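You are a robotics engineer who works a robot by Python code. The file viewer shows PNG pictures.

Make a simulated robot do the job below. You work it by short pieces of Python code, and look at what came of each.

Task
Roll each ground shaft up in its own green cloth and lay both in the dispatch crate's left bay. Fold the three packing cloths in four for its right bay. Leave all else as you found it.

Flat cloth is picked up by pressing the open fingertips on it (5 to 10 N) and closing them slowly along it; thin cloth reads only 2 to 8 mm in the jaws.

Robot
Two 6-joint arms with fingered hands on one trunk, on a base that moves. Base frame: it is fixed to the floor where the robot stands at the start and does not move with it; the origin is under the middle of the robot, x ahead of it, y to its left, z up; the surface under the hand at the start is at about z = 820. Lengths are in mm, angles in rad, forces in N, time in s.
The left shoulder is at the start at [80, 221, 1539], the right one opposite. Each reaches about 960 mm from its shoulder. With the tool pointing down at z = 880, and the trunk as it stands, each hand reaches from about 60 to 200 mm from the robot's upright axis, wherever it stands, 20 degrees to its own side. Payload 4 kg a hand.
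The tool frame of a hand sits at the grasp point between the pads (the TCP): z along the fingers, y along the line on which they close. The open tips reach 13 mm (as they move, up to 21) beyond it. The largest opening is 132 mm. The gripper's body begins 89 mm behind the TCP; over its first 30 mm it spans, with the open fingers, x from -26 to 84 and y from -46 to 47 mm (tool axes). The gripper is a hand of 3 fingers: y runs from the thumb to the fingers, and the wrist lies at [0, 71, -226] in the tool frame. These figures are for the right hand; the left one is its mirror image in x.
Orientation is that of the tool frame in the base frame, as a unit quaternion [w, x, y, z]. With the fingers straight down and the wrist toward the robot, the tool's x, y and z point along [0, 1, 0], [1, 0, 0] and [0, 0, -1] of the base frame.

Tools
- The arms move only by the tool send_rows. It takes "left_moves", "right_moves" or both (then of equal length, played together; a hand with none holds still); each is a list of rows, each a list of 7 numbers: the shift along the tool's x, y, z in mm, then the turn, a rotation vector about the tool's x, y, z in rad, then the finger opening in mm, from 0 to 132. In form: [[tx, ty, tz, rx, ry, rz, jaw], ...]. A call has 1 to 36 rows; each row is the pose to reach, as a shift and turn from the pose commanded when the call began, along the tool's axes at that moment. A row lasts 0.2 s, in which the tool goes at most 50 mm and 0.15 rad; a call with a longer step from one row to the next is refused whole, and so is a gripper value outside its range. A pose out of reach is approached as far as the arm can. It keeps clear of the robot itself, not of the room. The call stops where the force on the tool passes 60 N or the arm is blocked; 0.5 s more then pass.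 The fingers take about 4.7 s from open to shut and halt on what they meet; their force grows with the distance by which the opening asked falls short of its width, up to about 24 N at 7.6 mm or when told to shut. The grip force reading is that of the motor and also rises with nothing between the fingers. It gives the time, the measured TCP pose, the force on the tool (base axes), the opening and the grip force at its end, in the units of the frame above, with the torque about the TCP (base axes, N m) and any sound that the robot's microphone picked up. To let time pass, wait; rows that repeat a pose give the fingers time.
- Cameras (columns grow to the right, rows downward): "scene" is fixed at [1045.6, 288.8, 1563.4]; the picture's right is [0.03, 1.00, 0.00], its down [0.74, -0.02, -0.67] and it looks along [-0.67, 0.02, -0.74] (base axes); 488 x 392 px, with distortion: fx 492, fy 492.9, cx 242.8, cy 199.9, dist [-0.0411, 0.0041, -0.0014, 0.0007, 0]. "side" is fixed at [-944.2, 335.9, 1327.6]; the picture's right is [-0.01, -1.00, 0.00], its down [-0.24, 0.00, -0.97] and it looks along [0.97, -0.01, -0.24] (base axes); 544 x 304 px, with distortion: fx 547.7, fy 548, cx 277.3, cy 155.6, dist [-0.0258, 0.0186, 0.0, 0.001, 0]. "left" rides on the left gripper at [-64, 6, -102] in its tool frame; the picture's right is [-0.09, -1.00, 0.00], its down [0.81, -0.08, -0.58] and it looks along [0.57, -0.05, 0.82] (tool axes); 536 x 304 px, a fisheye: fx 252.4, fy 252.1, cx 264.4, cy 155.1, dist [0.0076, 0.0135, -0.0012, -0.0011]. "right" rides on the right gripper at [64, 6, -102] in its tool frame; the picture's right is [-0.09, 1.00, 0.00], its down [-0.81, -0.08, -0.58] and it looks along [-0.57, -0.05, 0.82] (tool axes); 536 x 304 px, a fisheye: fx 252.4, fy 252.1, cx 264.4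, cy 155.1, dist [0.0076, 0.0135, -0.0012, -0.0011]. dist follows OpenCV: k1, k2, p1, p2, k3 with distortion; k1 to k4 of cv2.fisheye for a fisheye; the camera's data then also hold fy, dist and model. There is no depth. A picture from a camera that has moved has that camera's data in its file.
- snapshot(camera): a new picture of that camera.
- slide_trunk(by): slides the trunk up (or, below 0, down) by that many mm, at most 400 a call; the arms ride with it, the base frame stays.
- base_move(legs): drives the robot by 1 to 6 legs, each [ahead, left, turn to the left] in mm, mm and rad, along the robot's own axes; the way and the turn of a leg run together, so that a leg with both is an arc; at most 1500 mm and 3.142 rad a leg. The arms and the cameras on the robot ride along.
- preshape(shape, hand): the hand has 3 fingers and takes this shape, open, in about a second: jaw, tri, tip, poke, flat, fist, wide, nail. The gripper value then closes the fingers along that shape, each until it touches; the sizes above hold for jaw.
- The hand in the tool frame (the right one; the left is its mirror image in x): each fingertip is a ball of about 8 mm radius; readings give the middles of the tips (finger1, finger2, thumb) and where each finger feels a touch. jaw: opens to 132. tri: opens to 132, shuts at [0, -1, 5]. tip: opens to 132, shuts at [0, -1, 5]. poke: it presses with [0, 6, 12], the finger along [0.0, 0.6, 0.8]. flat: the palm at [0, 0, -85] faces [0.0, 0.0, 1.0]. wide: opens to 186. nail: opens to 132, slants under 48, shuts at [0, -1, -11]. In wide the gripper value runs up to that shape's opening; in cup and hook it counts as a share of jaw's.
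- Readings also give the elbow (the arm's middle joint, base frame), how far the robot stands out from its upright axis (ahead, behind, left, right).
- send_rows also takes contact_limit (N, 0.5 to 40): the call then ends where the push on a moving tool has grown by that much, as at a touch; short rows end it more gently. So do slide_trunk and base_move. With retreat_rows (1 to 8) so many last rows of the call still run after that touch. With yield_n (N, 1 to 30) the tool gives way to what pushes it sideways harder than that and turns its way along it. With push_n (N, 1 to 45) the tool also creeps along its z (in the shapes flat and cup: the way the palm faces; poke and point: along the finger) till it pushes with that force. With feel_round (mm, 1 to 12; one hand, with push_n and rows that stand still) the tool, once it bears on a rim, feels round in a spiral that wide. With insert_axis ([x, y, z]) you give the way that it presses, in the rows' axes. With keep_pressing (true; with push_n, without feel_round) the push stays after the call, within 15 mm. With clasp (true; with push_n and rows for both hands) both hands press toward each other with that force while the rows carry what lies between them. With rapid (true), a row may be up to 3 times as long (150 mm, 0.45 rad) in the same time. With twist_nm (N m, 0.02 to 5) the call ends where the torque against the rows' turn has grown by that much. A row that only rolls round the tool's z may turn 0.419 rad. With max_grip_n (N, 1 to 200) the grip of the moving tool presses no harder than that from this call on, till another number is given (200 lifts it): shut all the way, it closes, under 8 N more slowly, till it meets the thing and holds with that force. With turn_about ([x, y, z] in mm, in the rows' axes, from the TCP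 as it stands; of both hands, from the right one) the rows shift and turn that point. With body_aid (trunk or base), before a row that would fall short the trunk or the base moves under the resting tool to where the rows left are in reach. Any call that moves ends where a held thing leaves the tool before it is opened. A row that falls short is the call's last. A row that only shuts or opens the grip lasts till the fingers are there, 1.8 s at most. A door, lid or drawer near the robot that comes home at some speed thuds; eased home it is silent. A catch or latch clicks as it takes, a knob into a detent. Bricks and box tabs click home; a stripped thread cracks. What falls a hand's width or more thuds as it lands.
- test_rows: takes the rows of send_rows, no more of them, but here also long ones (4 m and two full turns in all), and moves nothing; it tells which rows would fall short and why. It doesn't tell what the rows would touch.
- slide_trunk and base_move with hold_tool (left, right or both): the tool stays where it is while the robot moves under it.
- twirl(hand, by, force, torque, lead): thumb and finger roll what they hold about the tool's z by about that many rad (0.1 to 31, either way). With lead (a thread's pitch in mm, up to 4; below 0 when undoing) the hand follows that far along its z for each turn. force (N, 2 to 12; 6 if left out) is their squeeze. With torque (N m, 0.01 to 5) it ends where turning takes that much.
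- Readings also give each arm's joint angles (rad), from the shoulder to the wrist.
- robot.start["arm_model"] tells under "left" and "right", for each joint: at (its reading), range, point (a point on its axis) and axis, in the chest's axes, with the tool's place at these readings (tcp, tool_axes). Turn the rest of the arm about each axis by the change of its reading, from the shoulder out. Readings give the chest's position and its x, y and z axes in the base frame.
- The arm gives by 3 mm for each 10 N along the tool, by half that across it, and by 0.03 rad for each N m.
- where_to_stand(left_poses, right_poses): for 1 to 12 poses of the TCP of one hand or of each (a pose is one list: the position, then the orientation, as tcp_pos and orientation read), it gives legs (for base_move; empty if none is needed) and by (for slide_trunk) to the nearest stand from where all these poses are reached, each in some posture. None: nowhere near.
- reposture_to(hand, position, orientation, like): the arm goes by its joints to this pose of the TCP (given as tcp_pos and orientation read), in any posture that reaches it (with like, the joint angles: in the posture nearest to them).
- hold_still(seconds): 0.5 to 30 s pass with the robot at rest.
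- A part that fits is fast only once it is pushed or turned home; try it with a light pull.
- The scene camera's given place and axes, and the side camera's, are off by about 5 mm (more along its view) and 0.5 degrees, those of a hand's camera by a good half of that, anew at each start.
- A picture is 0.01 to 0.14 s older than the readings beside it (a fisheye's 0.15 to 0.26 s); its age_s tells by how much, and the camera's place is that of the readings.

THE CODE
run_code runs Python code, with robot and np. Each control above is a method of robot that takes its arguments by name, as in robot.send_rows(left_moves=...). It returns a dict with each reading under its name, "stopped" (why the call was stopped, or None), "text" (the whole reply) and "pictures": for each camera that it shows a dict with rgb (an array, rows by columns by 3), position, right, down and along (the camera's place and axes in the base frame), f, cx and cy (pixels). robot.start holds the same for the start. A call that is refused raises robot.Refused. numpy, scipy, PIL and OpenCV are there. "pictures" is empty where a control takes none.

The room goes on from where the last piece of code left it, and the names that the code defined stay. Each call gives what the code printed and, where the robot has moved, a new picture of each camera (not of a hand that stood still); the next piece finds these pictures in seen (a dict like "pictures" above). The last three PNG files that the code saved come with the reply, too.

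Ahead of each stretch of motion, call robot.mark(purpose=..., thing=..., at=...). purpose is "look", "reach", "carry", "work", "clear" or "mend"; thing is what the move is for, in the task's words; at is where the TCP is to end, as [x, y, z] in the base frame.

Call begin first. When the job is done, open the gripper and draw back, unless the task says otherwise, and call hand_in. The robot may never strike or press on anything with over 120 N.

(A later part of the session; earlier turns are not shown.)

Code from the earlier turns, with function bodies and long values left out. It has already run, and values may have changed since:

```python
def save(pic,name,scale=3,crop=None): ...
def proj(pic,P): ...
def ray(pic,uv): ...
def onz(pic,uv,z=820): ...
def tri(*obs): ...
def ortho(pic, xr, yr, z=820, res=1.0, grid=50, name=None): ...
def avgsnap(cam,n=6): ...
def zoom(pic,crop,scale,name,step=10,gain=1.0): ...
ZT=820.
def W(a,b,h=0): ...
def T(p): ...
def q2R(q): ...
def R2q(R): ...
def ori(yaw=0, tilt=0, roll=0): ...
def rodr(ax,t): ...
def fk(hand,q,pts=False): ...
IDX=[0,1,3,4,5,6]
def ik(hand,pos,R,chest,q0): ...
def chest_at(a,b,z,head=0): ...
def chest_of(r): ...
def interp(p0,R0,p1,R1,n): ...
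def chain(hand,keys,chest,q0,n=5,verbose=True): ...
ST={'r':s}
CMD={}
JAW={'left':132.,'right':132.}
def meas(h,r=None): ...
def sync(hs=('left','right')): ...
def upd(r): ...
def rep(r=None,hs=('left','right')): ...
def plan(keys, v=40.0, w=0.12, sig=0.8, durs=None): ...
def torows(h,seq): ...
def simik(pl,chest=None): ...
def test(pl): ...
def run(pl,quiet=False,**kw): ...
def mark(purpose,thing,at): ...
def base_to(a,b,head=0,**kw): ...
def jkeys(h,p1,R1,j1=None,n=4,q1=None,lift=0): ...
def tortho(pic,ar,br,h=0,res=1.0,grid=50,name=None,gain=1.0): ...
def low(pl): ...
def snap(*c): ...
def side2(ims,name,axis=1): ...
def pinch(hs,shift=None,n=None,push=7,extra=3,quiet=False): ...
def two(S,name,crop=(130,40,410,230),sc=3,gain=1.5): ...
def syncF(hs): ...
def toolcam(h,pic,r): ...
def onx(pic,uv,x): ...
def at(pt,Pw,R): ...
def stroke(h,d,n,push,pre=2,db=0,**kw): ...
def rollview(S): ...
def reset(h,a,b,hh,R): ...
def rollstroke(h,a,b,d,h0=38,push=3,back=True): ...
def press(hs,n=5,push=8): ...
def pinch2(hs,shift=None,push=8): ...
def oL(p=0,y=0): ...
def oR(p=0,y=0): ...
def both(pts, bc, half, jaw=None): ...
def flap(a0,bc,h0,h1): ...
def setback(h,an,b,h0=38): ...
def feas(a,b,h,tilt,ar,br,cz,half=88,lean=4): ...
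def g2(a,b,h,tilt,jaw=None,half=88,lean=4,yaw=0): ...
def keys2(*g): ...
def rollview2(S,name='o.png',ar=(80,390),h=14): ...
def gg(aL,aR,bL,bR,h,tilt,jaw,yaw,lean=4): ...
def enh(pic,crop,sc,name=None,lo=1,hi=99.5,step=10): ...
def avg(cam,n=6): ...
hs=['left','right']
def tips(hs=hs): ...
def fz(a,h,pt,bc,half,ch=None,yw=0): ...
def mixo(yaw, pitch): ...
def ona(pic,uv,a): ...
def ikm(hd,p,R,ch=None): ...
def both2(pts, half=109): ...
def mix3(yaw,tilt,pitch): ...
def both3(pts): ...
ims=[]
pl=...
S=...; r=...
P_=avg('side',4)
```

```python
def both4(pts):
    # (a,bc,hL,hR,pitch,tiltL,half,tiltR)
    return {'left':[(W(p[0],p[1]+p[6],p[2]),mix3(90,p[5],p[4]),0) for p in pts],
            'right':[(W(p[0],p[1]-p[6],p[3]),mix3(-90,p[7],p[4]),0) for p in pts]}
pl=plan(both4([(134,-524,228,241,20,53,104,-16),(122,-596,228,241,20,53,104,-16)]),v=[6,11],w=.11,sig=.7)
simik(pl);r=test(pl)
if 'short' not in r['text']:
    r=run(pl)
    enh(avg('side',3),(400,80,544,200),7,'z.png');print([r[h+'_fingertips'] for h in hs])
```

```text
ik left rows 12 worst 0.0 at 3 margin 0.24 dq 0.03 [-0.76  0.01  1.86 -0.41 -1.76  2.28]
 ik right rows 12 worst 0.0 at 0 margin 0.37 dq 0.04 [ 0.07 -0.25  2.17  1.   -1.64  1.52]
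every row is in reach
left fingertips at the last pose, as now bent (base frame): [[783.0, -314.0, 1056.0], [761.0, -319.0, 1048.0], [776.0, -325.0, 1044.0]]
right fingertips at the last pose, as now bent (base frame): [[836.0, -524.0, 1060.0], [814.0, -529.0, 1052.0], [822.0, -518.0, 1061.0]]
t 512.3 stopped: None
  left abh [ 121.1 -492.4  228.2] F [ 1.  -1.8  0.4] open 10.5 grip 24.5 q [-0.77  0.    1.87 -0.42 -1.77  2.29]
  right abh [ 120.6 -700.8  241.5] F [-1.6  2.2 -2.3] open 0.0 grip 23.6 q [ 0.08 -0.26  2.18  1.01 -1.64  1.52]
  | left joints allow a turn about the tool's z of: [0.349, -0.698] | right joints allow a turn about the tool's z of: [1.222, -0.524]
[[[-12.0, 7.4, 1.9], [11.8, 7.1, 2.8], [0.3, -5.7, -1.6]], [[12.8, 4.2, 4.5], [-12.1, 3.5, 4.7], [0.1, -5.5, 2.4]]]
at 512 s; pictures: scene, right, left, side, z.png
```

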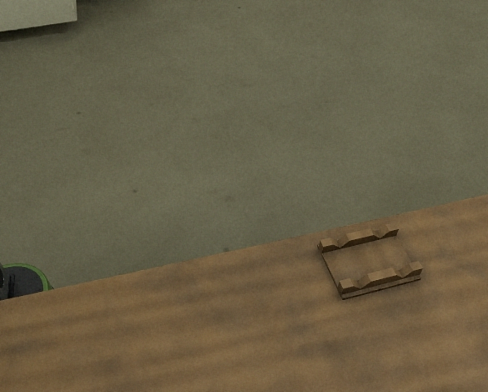

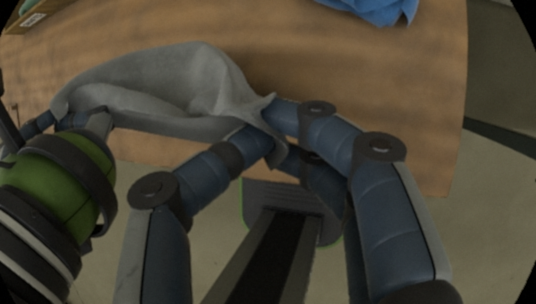

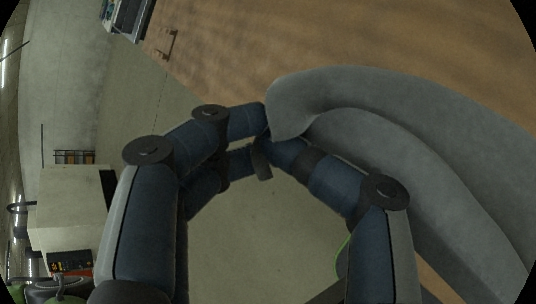

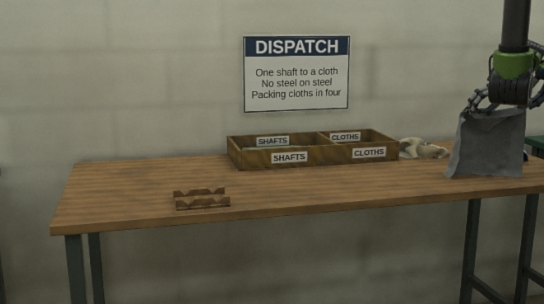

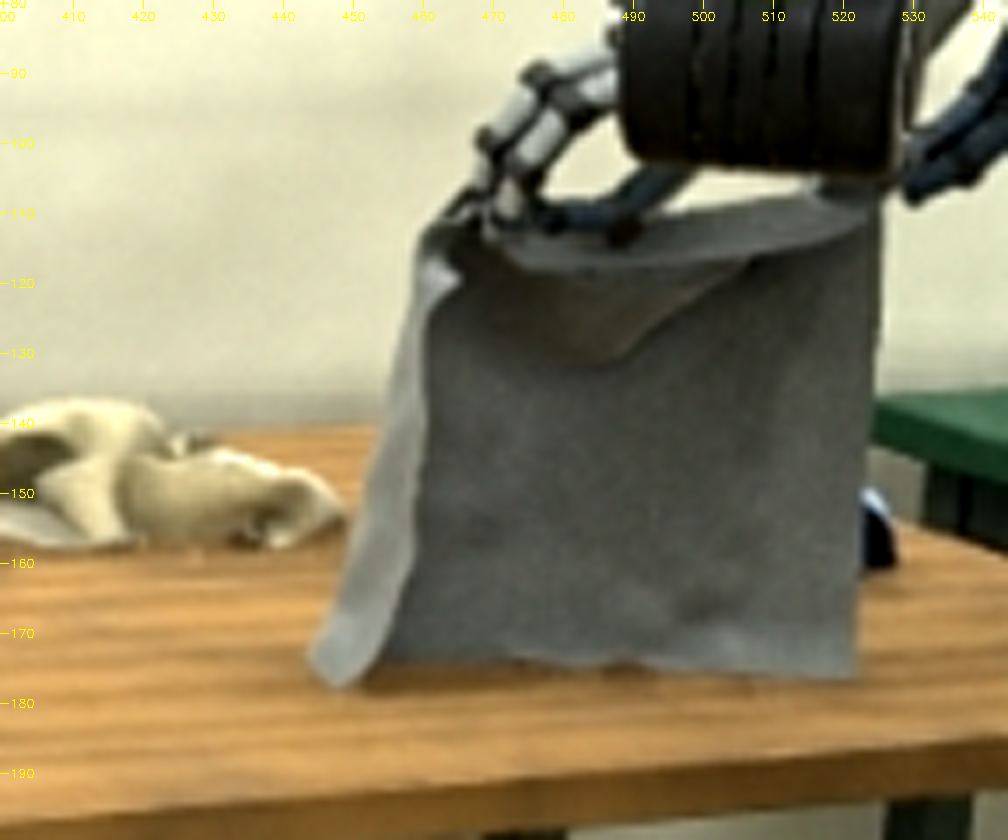

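```python
pl=plan(both4([(120,-622,219,235,20,53,104,-16),(165,-618,208,219,18,53,104,-16),(222,-592,188,192,18,50,104,-15)]),v=[9,11,13],w=.11,sig=.7)
simik(pl);r=test(pl)
if 'short' not in r['text']:
    mark('work','grey packing cloth: lay it down and fold it in half',W(222,-488,188))
    r=run(pl)
    S=snap('left','right');two(S,'cur.png',crop=(0,0,536,304),sc=1.6)
    enh(avg('side',3),(400,80,544,200),7,'z.png');print([r[h+'_fingertips'] for h in hs])
```

```text
ik left rows 15 worst 0.0 at 4 margin 0.25 dq 0.03 [-0.57  0.19  1.54 -0.32 -1.57  2.16]
 ik right rows 15 worst 0.0 at 0 margin 0.31 dq 0.04 [ 0.03  0.01  1.78  0.97 -1.55  1.47]
every row is in reach
left fingertips at the last pose, as now bent (base frame): [[879.0, -286.0, 1015.0], [857.0, -292.0, 1008.0], [873.0, -298.0, 1005.0]]
right fingertips at the last pose, as now bent (base frame): [[933.0, -497.0, 1011.0], [911.0, -502.0, 1003.0], [918.0, -491.0, 1012.0]]
t 516.1 stopped: None
  left abh [ 220.6 -488.8  187.4] F [ 0.2 -2.7  0.1] open 10.5 grip 23.8 q [-0.58  0.18  1.56 -0.32 -1.58  2.17]
  right abh [ 220.6 -698.   192.2] F [-2.1  1.3 -1.8] open 0.0 grip 23.9 q [ 0.04 -0.01  1.8   0.98 -1.56  1.46]
  | left joints allow a turn about the tool's z of: [0.698, -0.698] | right joints allow a turn about the tool's z of: [1.396, -0.698]
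[[[-12.0, 7.4, 1.9], [11.8, 7.1, 2.8], [0.3, -5.7, -1.6]], [[12.8, 4.2, 4.5], [-12.1, 3.5, 4.7], [0.1, -5.5, 2.4]]]
at 516 s; pictures: scene, right, left, side, cur.png, z.png
```

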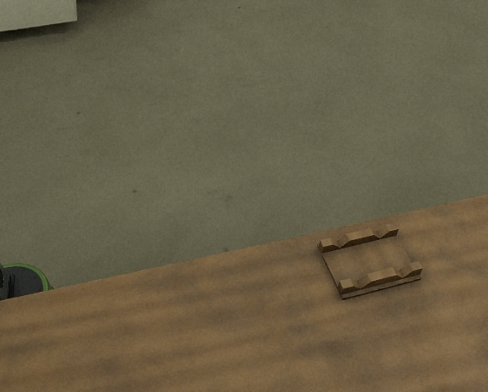

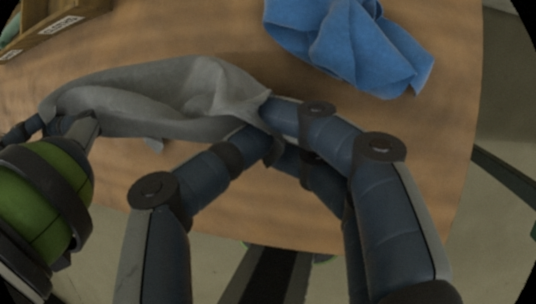

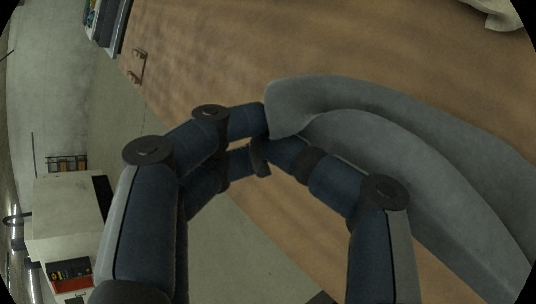

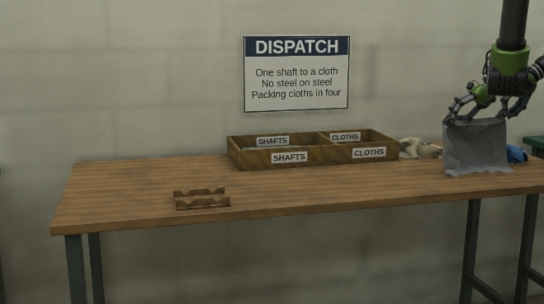

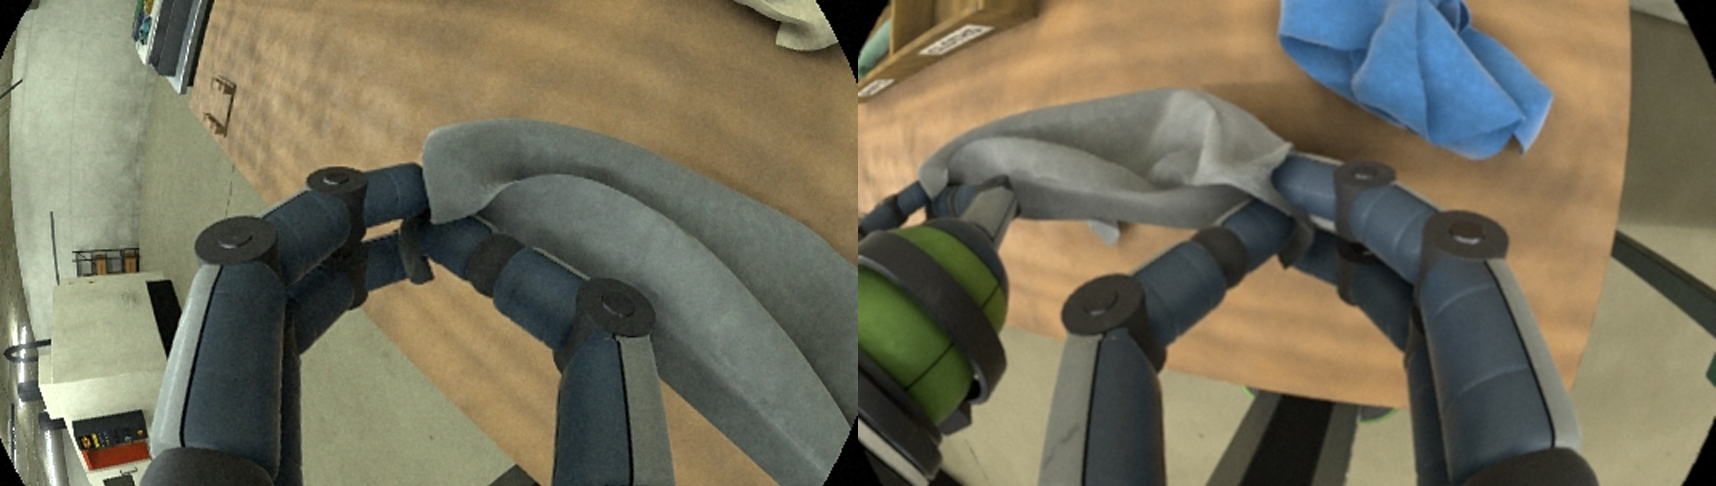

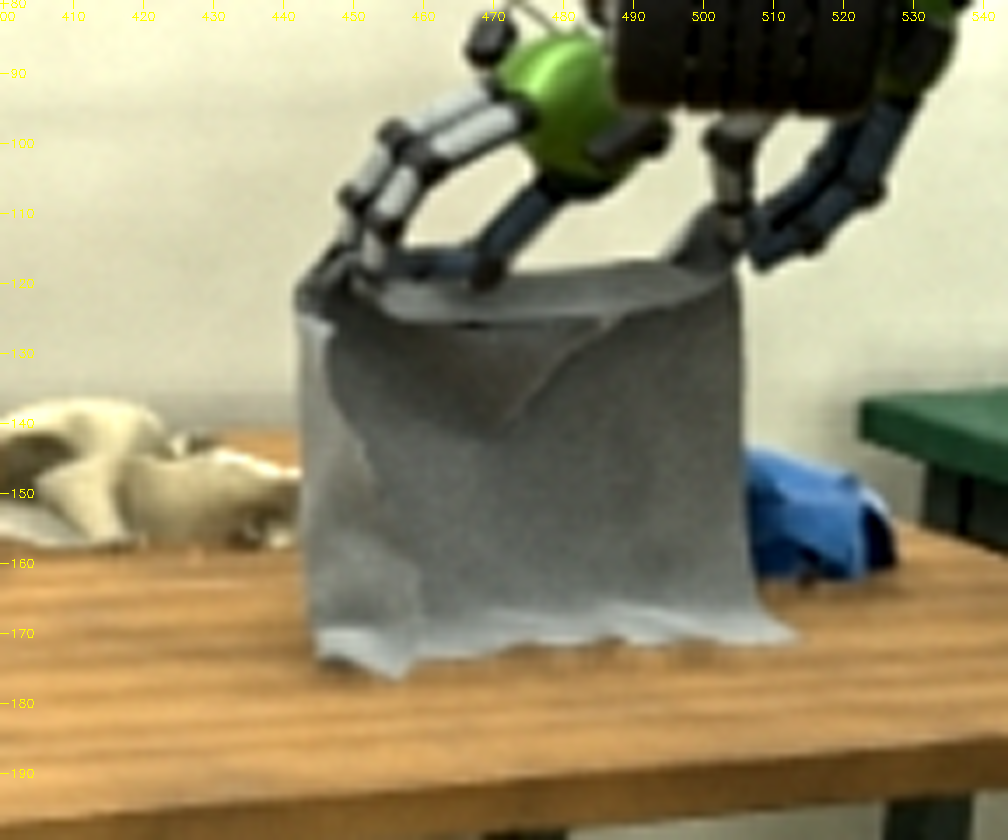

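```python
ch2=chest_at(-390,-520,1539)
def ikq(hd,p,R,ch,q0=None):
    if q0 is None: q0=np.zeros(7);q0[IDX]=[-.13,-.2,1.9,.3,-1.3,.8]
    q,e,m=ik(hd,p,R,ch,q0);return round(m if e<1 else -e,2)
for nm,p,Rs in(('edge',W(-20,-390,0),[ori(0,t) for t in(45,55,65)]),('hang',W(30,-385,270),[ori(0,t) for t in(45,55,65,75)]),('fwd',W(220,-385,150),[ori(0,t) for t in(30,45,60)]),('end',W(70,-385,28),[ori(0,t) for t in(20,30,40)]),('rel',W(-5,-400,32),[mix3(90,t,0) for t in(30,45)])):
    print(nm,[ikq('left',p,R,ch2) for R in Rs])
for nm,p,Rs in(('edge',W(-5,-610,25),[oR(t) for t in(0,10)]),('hang',W(30,-620,270),[oR(t) for t in(10,20,30)]),('fwd',W(220,-620,150),[oR(t) for t in(10,20,30)])):
    print(nm,[ikq('right',p,R,ch2) for R in Rs])
```

```text
edge [0.77, 0.72, 0.71]
hang [0.02, 0.2, 0.21, 0.27]
fwd [0.13, 0.39, 0.73]
end [0.23, 0.4, 0.61]
rel [0.64, 0.58]
edge [0.68, 0.85]
hang [0.23, 0.26, 0.22]
fwd [0.56, 0.69, 0.84]
at 516 s; pictures: none, as the robot has not moved
```

```python
mark('mend','grey packing cloth: take its left corner anew at the table edge',W(-6,-410,32))
r=base_to(-388,-508)
pL,pR=T(meas('left')[0]),T(meas('right')[0]);bc=(pL[1]+pR[1])/2;print(bc)
pl=plan(both4([(70,bc,100,100,8,46,104,-12),(10,bc-4,42,38,2,42,104,-6),(-8,bc-6,31,24,0,40,104,-4)]),v=[20,16,8],w=.11,sig=.7)
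simik(pl);r=test(pl)
if 'short' not in r['text']:
    r=run(pl)
    S=snap('left','right');two(S,'cur.png',crop=(0,0,536,304),sc=1.6)
    enh(avg('side',3),(400,120,544,220),7,'z.png');print([r[h+'_fingertips'] for h in hs])
```

```text
t 518.4 stopped: None
  left abh [ 129.5 -401.9  187.5] F [ 0.6 -1.9  0.2] open 10.5 grip 24.1 q [-0.58  0.18  1.57 -0.32 -1.58  2.17]
  right abh [ 133.6 -611.1  191.8] F [-1.4  1.7 -2.2] open 0.0 grip 23.8 q [ 0.03 -0.    1.8   0.97 -1.56  1.47]
  base ab [-389.1 -509.9] head 0.1 chest z 1538.7
-506.4891999948282
 ik left rows 16 worst 0.0 at 14 margin 0.43 dq 0.03 [-0.62 -0.    1.4   0.   -1.4   2.19]
 ik right rows 16 worst 0.0 at 14 margin 0.45 dq 0.03 [-0.08 -0.18  1.57  0.78 -1.38  1.5 ]
every row is in reach
left fingertips at the last pose, as now bent (base frame): [[639.0, -261.0, 854.0], [616.0, -266.0, 854.0], [630.0, -274.0, 849.0]]
right fingertips at the last pose, as now bent (base frame): [[690.0, -472.0, 839.0], [667.0, -478.0, 839.0], [676.0, -465.0, 843.0]]
t 522.6 stopped: None
  left abh [  -8.1 -407.5   31.2] F [ 0.4 -1.3 -0.5] open 10.5 grip 23.7 q [-0.62 -0.01  1.42  0.   -1.4   2.2 ]
  right abh [  -9.1 -616.    24.4] F [ 0.3  0.4 -1. ] open 0.0 grip 24.3 q [-0.08 -0.19  1.58  0.78 -1.39  1.5 ]
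  | left joints allow a turn about the tool's z of: [1.222, -0.698] | right joints allow a turn about the tool's z of: [1.222, -1.222]
[[[-12.0, 7.4, 1.9], [11.9, 5.9, 0.8], [0.3, -5.7, -1.6]], [[12.8, 4.2, 4.5], [-12.1, 3.5, 4.7], [0.1, -5.5, 2.4]]]
at 523 s; pictures: scene, right, left, side, cur.png, z.png
```

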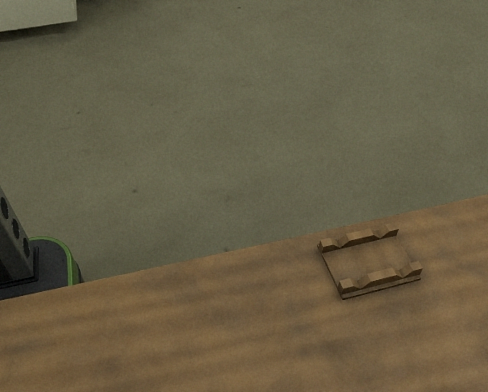

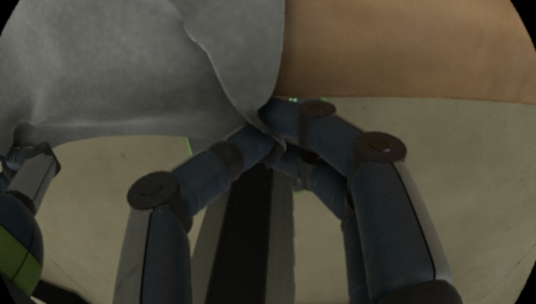

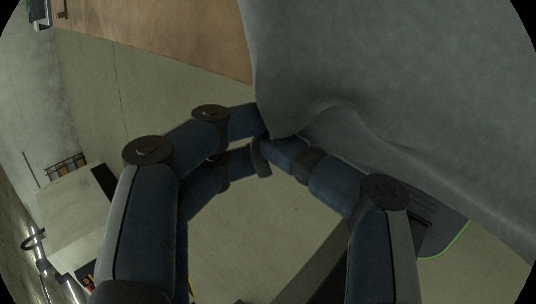

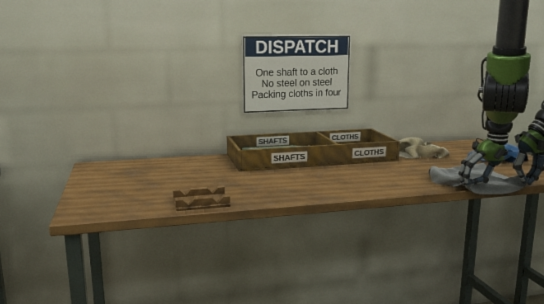

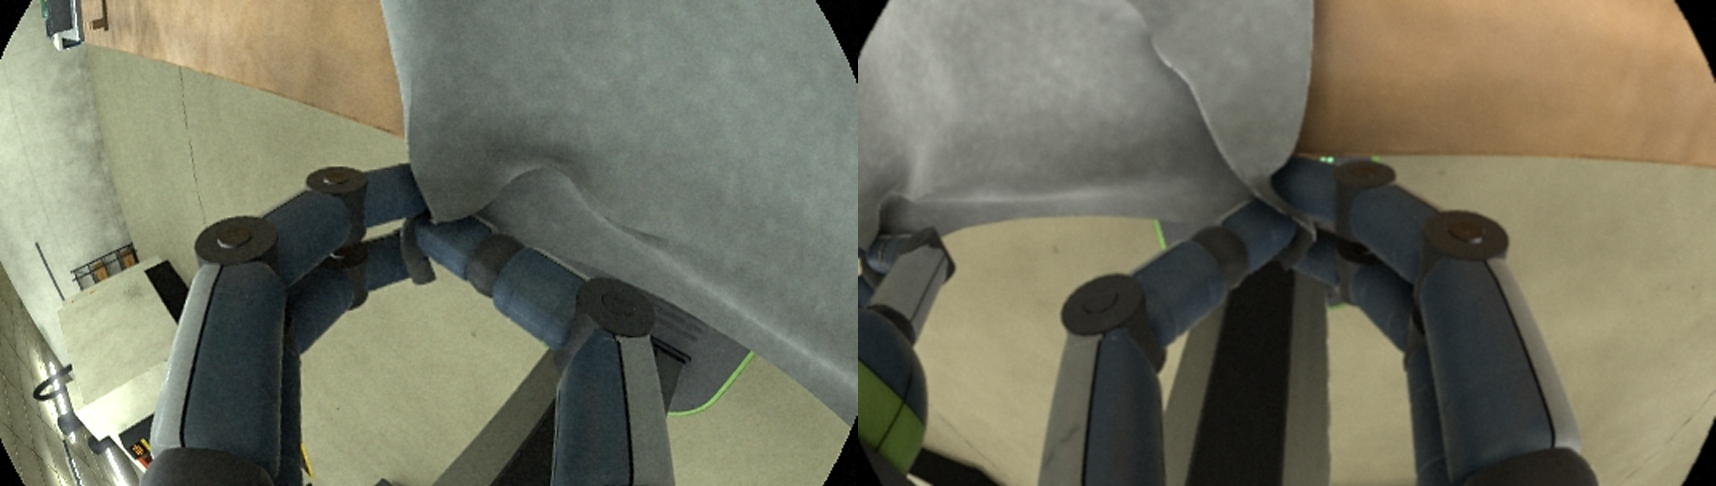

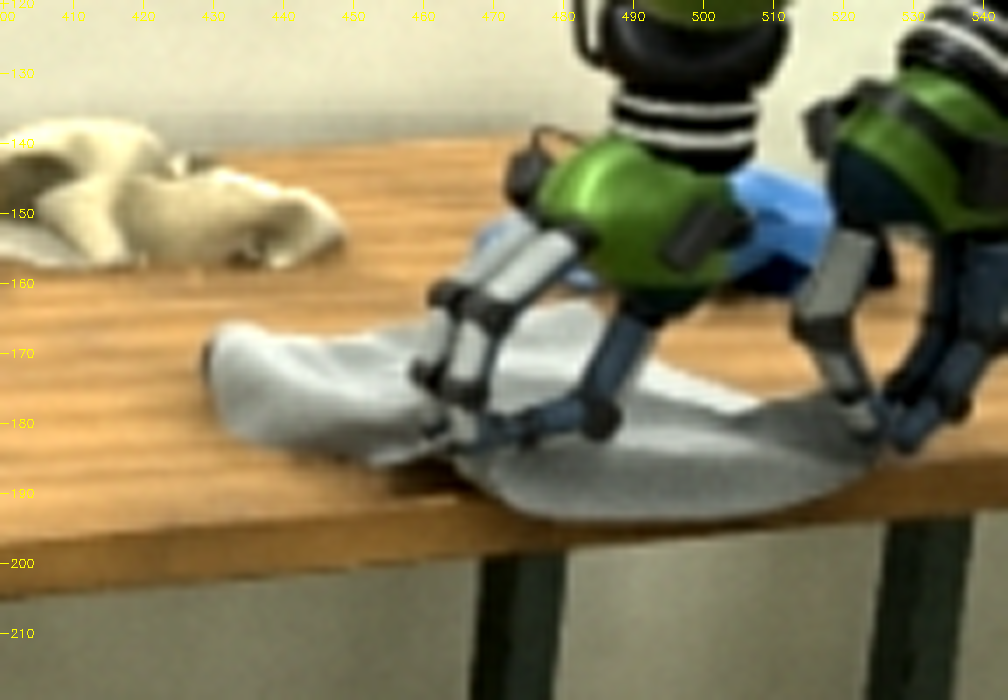

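```python
JAW['left']=8
K={'left':[(W(-8,-403,36),mix3(90,40,0),28),(W(-14,-398,62),mix3(84,36,6),38)]}
pl=plan(K,v=8,sig=.5)
ch=chest_of(ST['r']);sv=CMD['left'];svj=JAW['left']
CMD['left']=pl['left'][-1][:2];JAW['left']=38
k2=jkeys('left',W(-52,-385,45),ori(0,55),38,n=4,lift=22)
CMD['left']=sv;JAW['left']=svj
print([T(k[0]).round(0) for k in k2])
pl=plan({'left':K['left']+k2},v=[8,10,25,25,25,25],w=.125,sig=.6)
simik(pl);r=test(pl)
if 'short' not in r['text']:
    r=run(pl)
    S=snap('left','right');two(S,'cur.png',crop=(0,0,536,304),sc=1.6)
    enh(avg('side',3),(400,120,544,220),7,'z.png')
```

```text
[array([ -13., -383.,   67.]), array([ -18., -377.,   68.]), array([ -30., -379.,   60.]), array([ -52., -385.,   45.])]
 ik left rows 20 worst 0.0 at 0 margin 0.59 dq 0.11 [-0.72 -0.54  1.78 -0.2  -1.05  0.8 ]
every row is in reach
left fingertips at the last pose, as now bent (base frame): [[589.0, -267.0, 870.0], [583.0, -244.0, 869.0], [577.0, -258.0, 862.0]]
t 527.3 stopped: None
  left abh [ -53.3 -383.6   45. ] F [ 0.1 -2.1  0.8] open 37.2 grip 0.1 q [-0.74 -0.55  1.79 -0.2  -1.05  0.82]
  | left joints allow a turn about the tool's z of: [4.014, -1.396]
at 527 s; pictures: scene, left, side, cur.png, z.png
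```

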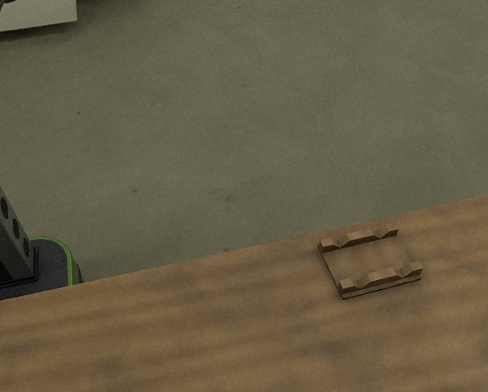

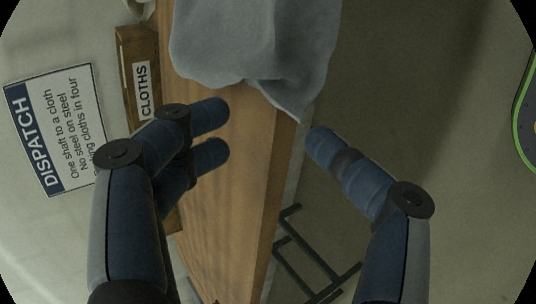

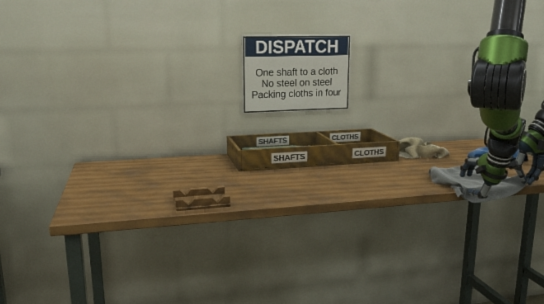

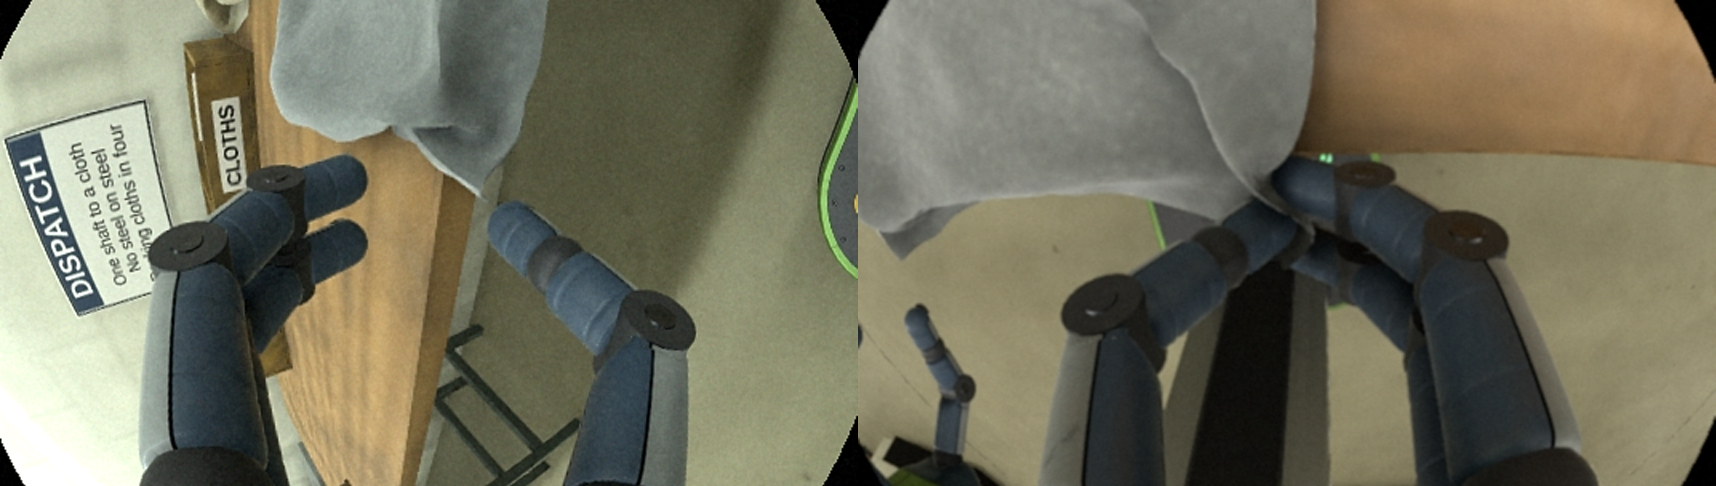

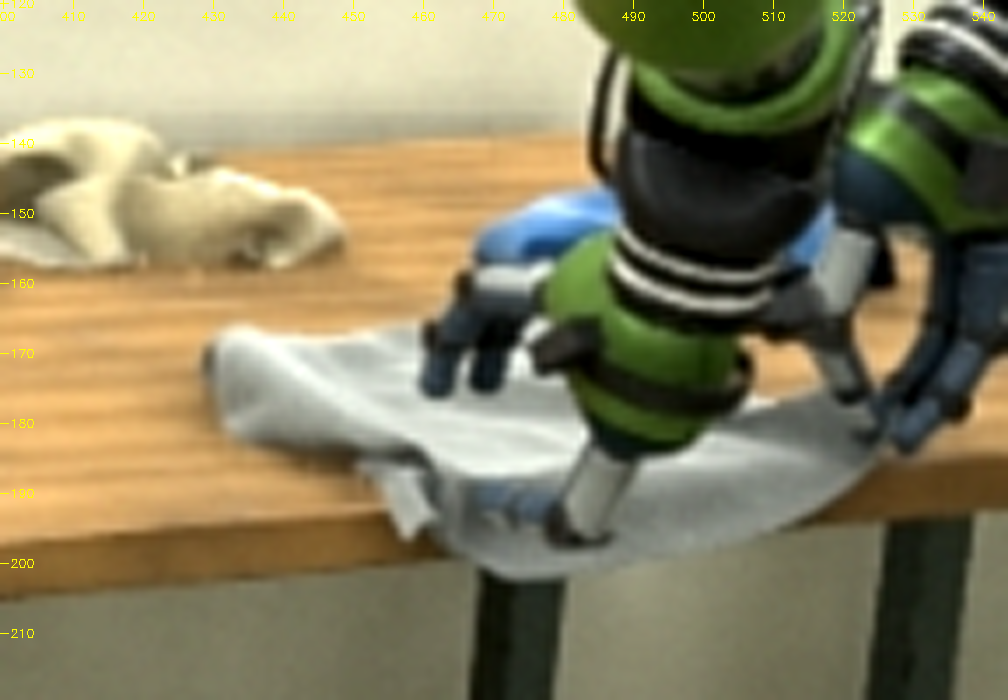

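```python
SH={k:avg(k) for k in('left','right')}
side2([enh(SH['left'],(220,20,360,150),6),enh(SH['right'],(0,70,130,200),6)],'z.png')
```

```text
at 527 s; pictures: z.png
```

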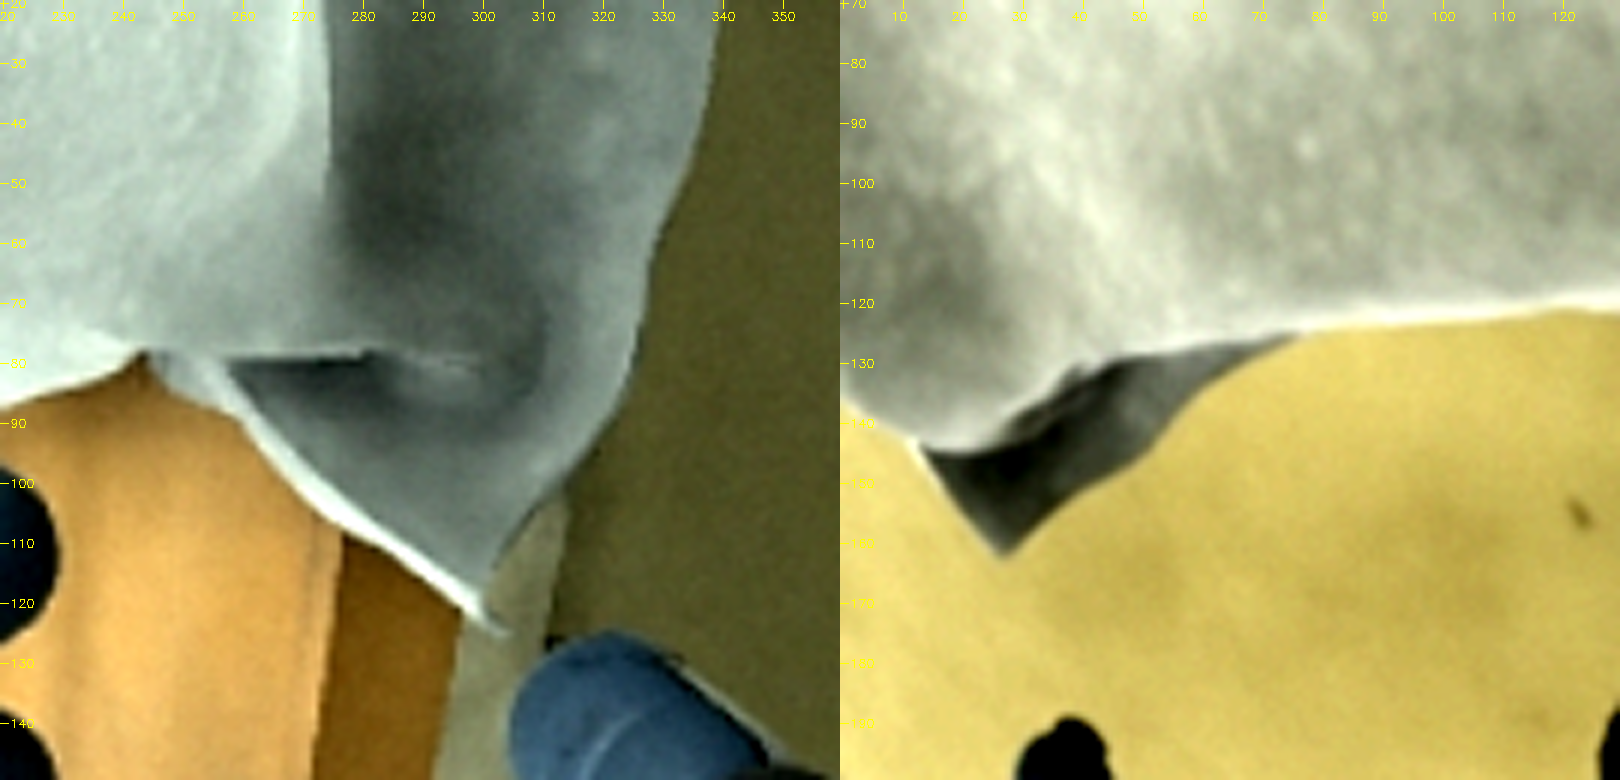

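```python
L,Rp=SH['left'],SH['right']
def curve_tri(pa,uva,pb,cb):
    # point uva in picture pa against polyline cb in picture pb
    cb=np.array(cb,float);pts=np.concatenate([np.linspace(cb[i],cb[i+1],20) for i in range(len(cb)-1)])
    best=min(((sum(tri((pa,uva),(pb,u))[1]),tuple(u)) for u in pts));p,e=tri((pa,uva),(pb,best[1]));return T(p).round(1),e,np.round(best[1],1)
edge=[(13,144),(27.5,162),(38,153),(50,146),(58,135),(78,125)]
for u in((304,125),(300,119),(312,100),(323,85),(328,60),(336,35),(270,98)): print(u,curve_tri(L,u,Rp,edge))
Sd=avg('side',4)
Sd2=dict(Sd);Sd2['cx']=Sd['cx']-3;Sd2['cy']=Sd['cy']-3.5
for ul,us in(((304,125),(458.5,196.5)),((300,119),(461.5,193)),((245,80),(451,185.5))):
    p,e=tri((L,ul),(Sd2,us));print(ul,T(p).round(1),e)
p,R=meas('left');print([proj(Sd2,p+R@np.array(t)).round(1) for t in ST['r']['left_fingertips']])
enh(Sd,(440,170,490,210),18,'z.png',step=5);
```

```text
(304, 125) (array([ -32.3, -371.6,   -3.3]), [0.0, 0.0], array([ 30.3, 159.6]))
(300, 119) (array([-3.07e+01, -3.76e+02, -2.00e-01]), [0.0, 0.0], array([ 29.7, 160.1]))
(312, 100) (array([ -28.3, -387.1,  -10.9]), [0.0, 0.0], array([ 40.5, 151.5]))
(323, 85) (array([ -27.5, -396.6,  -19.7]), [0.1, 0.1], array([ 50.4, 145.4]))
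(328, 60) (array([ -20.1, -412.3,  -29.2]), [0.2, 0.2], array([ 62.2, 132.9]))
(336, 35) (array([ -17.9, -430.2,  -35.3]), [0.0, 0.0], array([ 75.9, 126.1]))
(270, 98) (array([ -10.3, -384.4,   10.4]), [0.0, 0.0], array([ 16.8, 148.7]))
(304, 125) [ -28.5 -368.9   -6.9] [0.5, 0.5]
(300, 119) [ -31.8 -376.7    3.3] [1.7, 1.7]
(245, 80) [  34.3 -382.     5.7] [2.4, 2.4]
[array([469.5, 173.7]), array([462.3, 174.1]), array([471.2, 191.6])]
at 527 s; pictures: z.png
```

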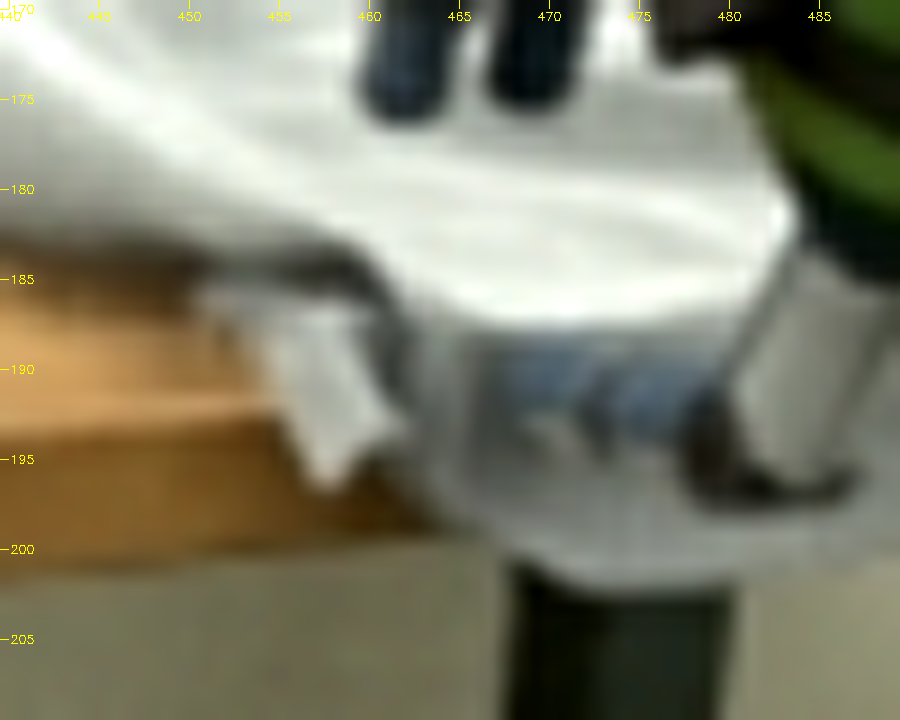

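```python
R55=ori(0,55)
pl=plan({'left':[(W(-50,-379,8),R55,38),(W(-22,-378,3),R55,38)]},v=[11,7],sig=.6)
simik(pl);r=run(pl)
S=snap('left','right');two(S,'cur.png',crop=(0,0,536,304),sc=1.6);tips(['left'])
```

```text
ik left rows 10 worst 0.0 at 1 margin 0.62 dq 0.04 [-0.58 -0.44  1.59 -0.17 -0.94  0.66]
t 530.4 stopped: None
  left abh [ -22.5 -378.     3.1] F [-0.2 -1.8  0.8] open 37.2 grip 0.1 q [-0.59 -0.45  1.6  -0.18 -0.94  0.68]
  | left joints allow a turn about the tool's z of: [3.84, -2.094]
   left [array([  -2.4, -390.3,   21.7]), array([  -3.7, -365.5,   22.5]), array([ -35.6, -378.3,  -22.4])]
at 530 s; pictures: scene, left, side, cur.png
```

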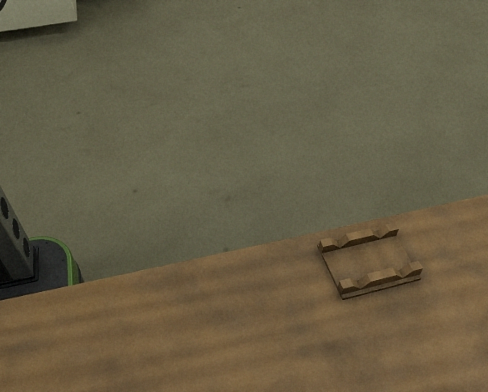

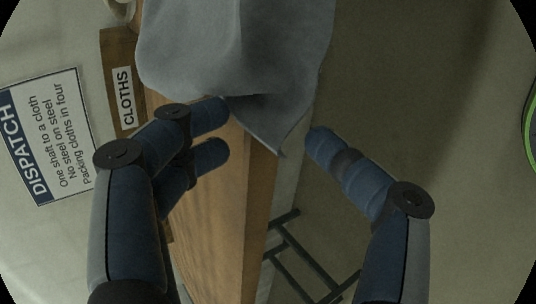

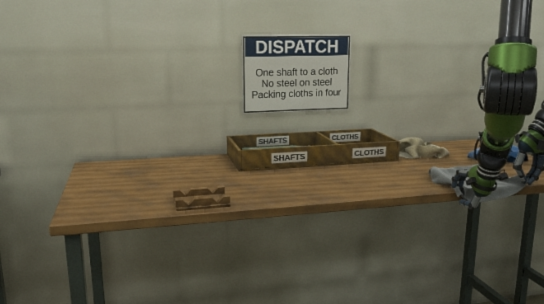

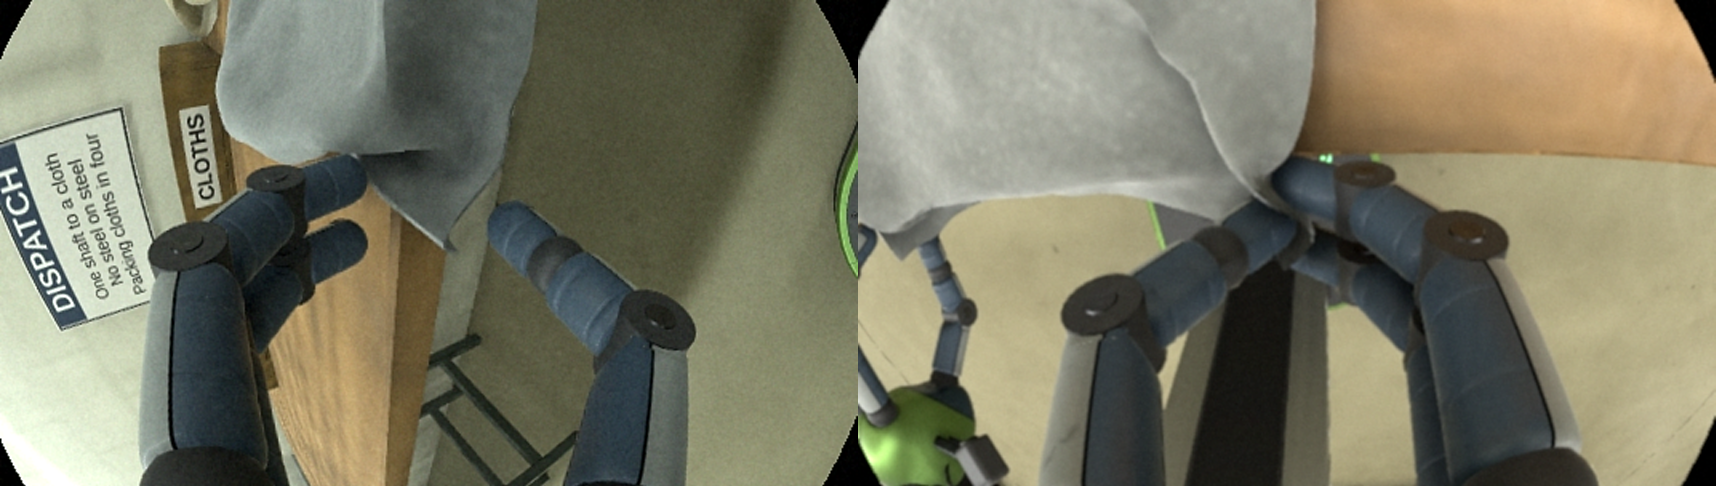

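```python
pl=plan({'left':[(W(-19,-380.5,3),R55,0)]},durs=[8],sig=0);pl['left']+=pl['left'][-1:]*2
r=run(pl);print(r['left_fingertips'])
S=snap('left','right');two(S,'cur.png',crop=(0,0,536,304),sc=1.6);enh(S['left'],(190,60,350,200),5,'z.png');
```

```text
t 533.7 stopped: None
  left abh [ -19.2 -380.5    3.2] F [-0.7 -1.6  0.4] open 7.0 grip 24.2 q [-0.59 -0.44  1.6  -0.18 -0.94  0.68]
  | left_mean force: [-0.09, -1.88, 0.43] | right_mean force: [0.25, 0.27, -0.9] | left joints allow a turn about the tool's z of: [3.84, -2.094]
[[-11.7, 6.1, 2.4], [11.7, 5.9, 3.4], [0.2, -2.8, -1.4]]
at 534 s; pictures: scene, left, side, cur.png, z.png
```

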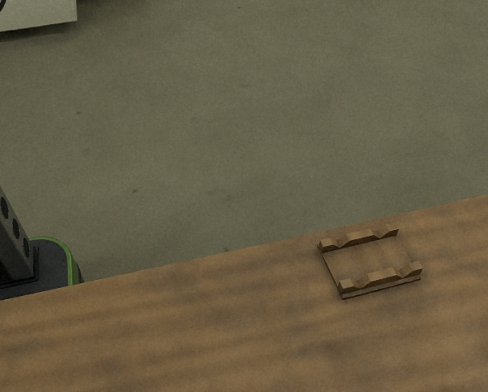

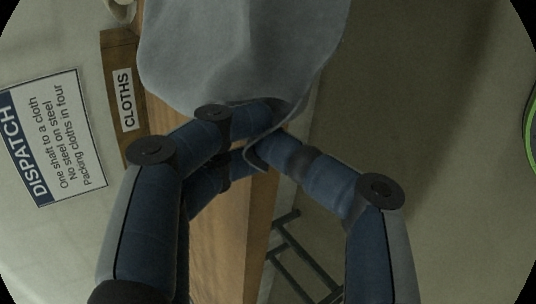

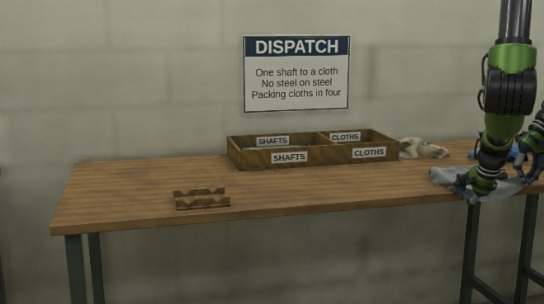

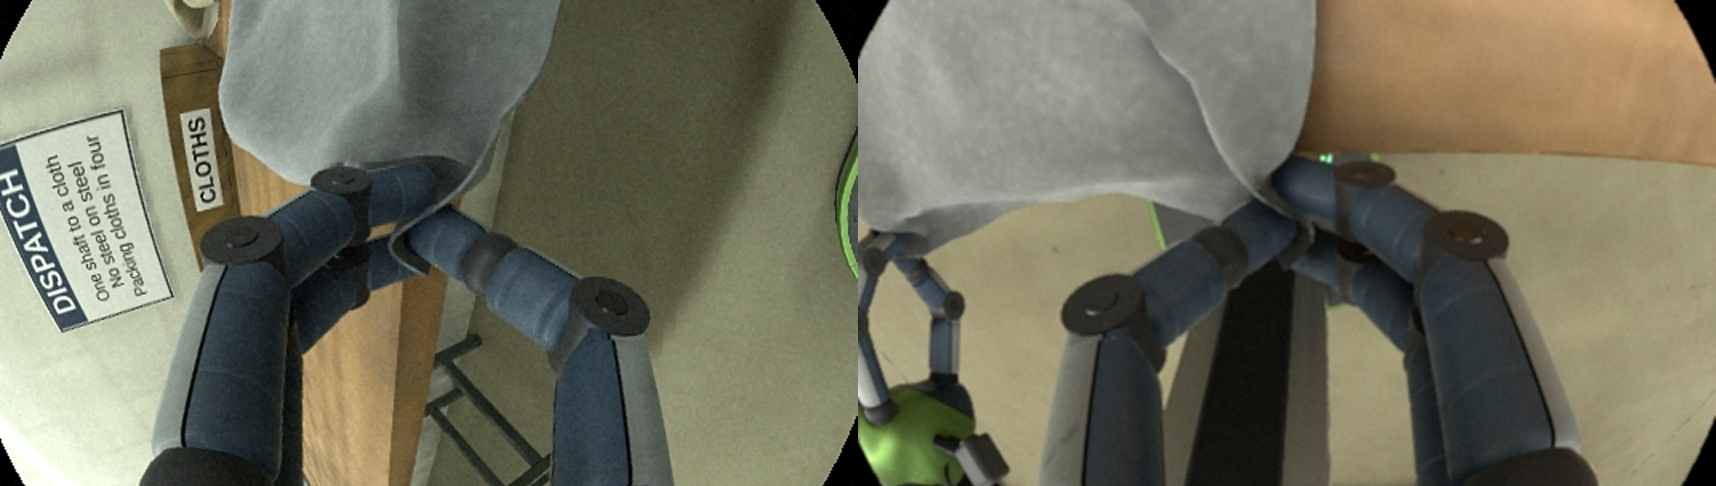

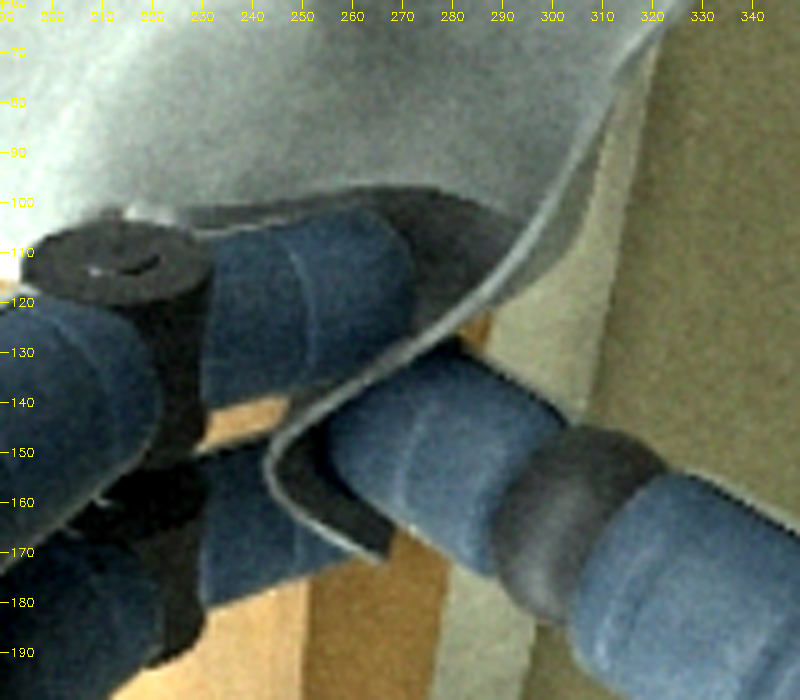

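```python
def lr(pts):
    # (a,bc,h,half,tiltL,pitchR[,dhL])
    return {'left':[(W(p[0],p[1]+p[3],p[2]+(p[6] if len(p)>6 else 0)),ori(0,p[4]),0) for p in pts],
            'right':[(W(p[0],p[1]-p[3],p[2]),oR(p[5]),0) for p in pts]}
pl=plan(lr([(-8,-498,60,120,55,3),(15,-498,170,122,55,10),(22,-498,290,124,60,20)]),v=[14,26,24],w=.11,sig=.8)
simik(pl);r=test(pl)
if 'short' not in r['text']:
    mark('work','grey packing cloth: lift by two corners to spread it',W(22,-374,290))
    r=run(pl)
    S=snap('left','right');two(S,'cur.png',crop=(0,0,536,304),sc=1.6)
    enh(avg('side',3),(400,60,544,210),6,'z.png');print([r[h+'_fingertips'] for h in hs])
```

```text
ik left rows 16 worst 0.0 at 5 margin 0.13 dq 0.08 [-0.48 -0.47  2.43 -0.16 -1.65  0.44]
 ik right rows 16 worst 0.0 at 6 margin 0.18 dq 0.08 [-0.13 -0.23  2.38  0.65 -1.68  1.81]
every row is in reach
left fingertips at the last pose, as now bent (base frame): [[658.0, -239.0, 1114.0], [652.0, -216.0, 1114.0], [648.0, -229.0, 1108.0]]
right fingertips at the last pose, as now bent (base frame): [[721.0, -470.0, 1110.0], [699.0, -475.0, 1102.0], [707.0, -463.0, 1108.0]]
t 538.0 stopped: None
  left abh [  21.2 -373.2  289.7] F [ 0.3 -2.3  0.4] open 4.0 grip 24.2 q [-0.49 -0.48  2.44 -0.16 -1.65  0.45]
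  right abh [  20.5 -620.8  290.2] F [-1.5  1.4 -2.3] open 0.0 grip 24.4 q [-0.14 -0.24  2.4   0.65 -1.68  1.81]
  | left joints allow a turn about the tool's z of: [3.665, -2.269] | right joints allow a turn about the tool's z of: [1.047, -0.349]
[[[-11.7, 6.1, 2.4], [11.7, 5.9, 3.4], [0.6, -3.3, -1.2]], [[12.8, 4.2, 4.5], [-12.1, 3.5, 4.7], [0.1, -5.5, 2.4]]]
at 539 s; pictures: scene, right, left, side, cur.png, z.png
```

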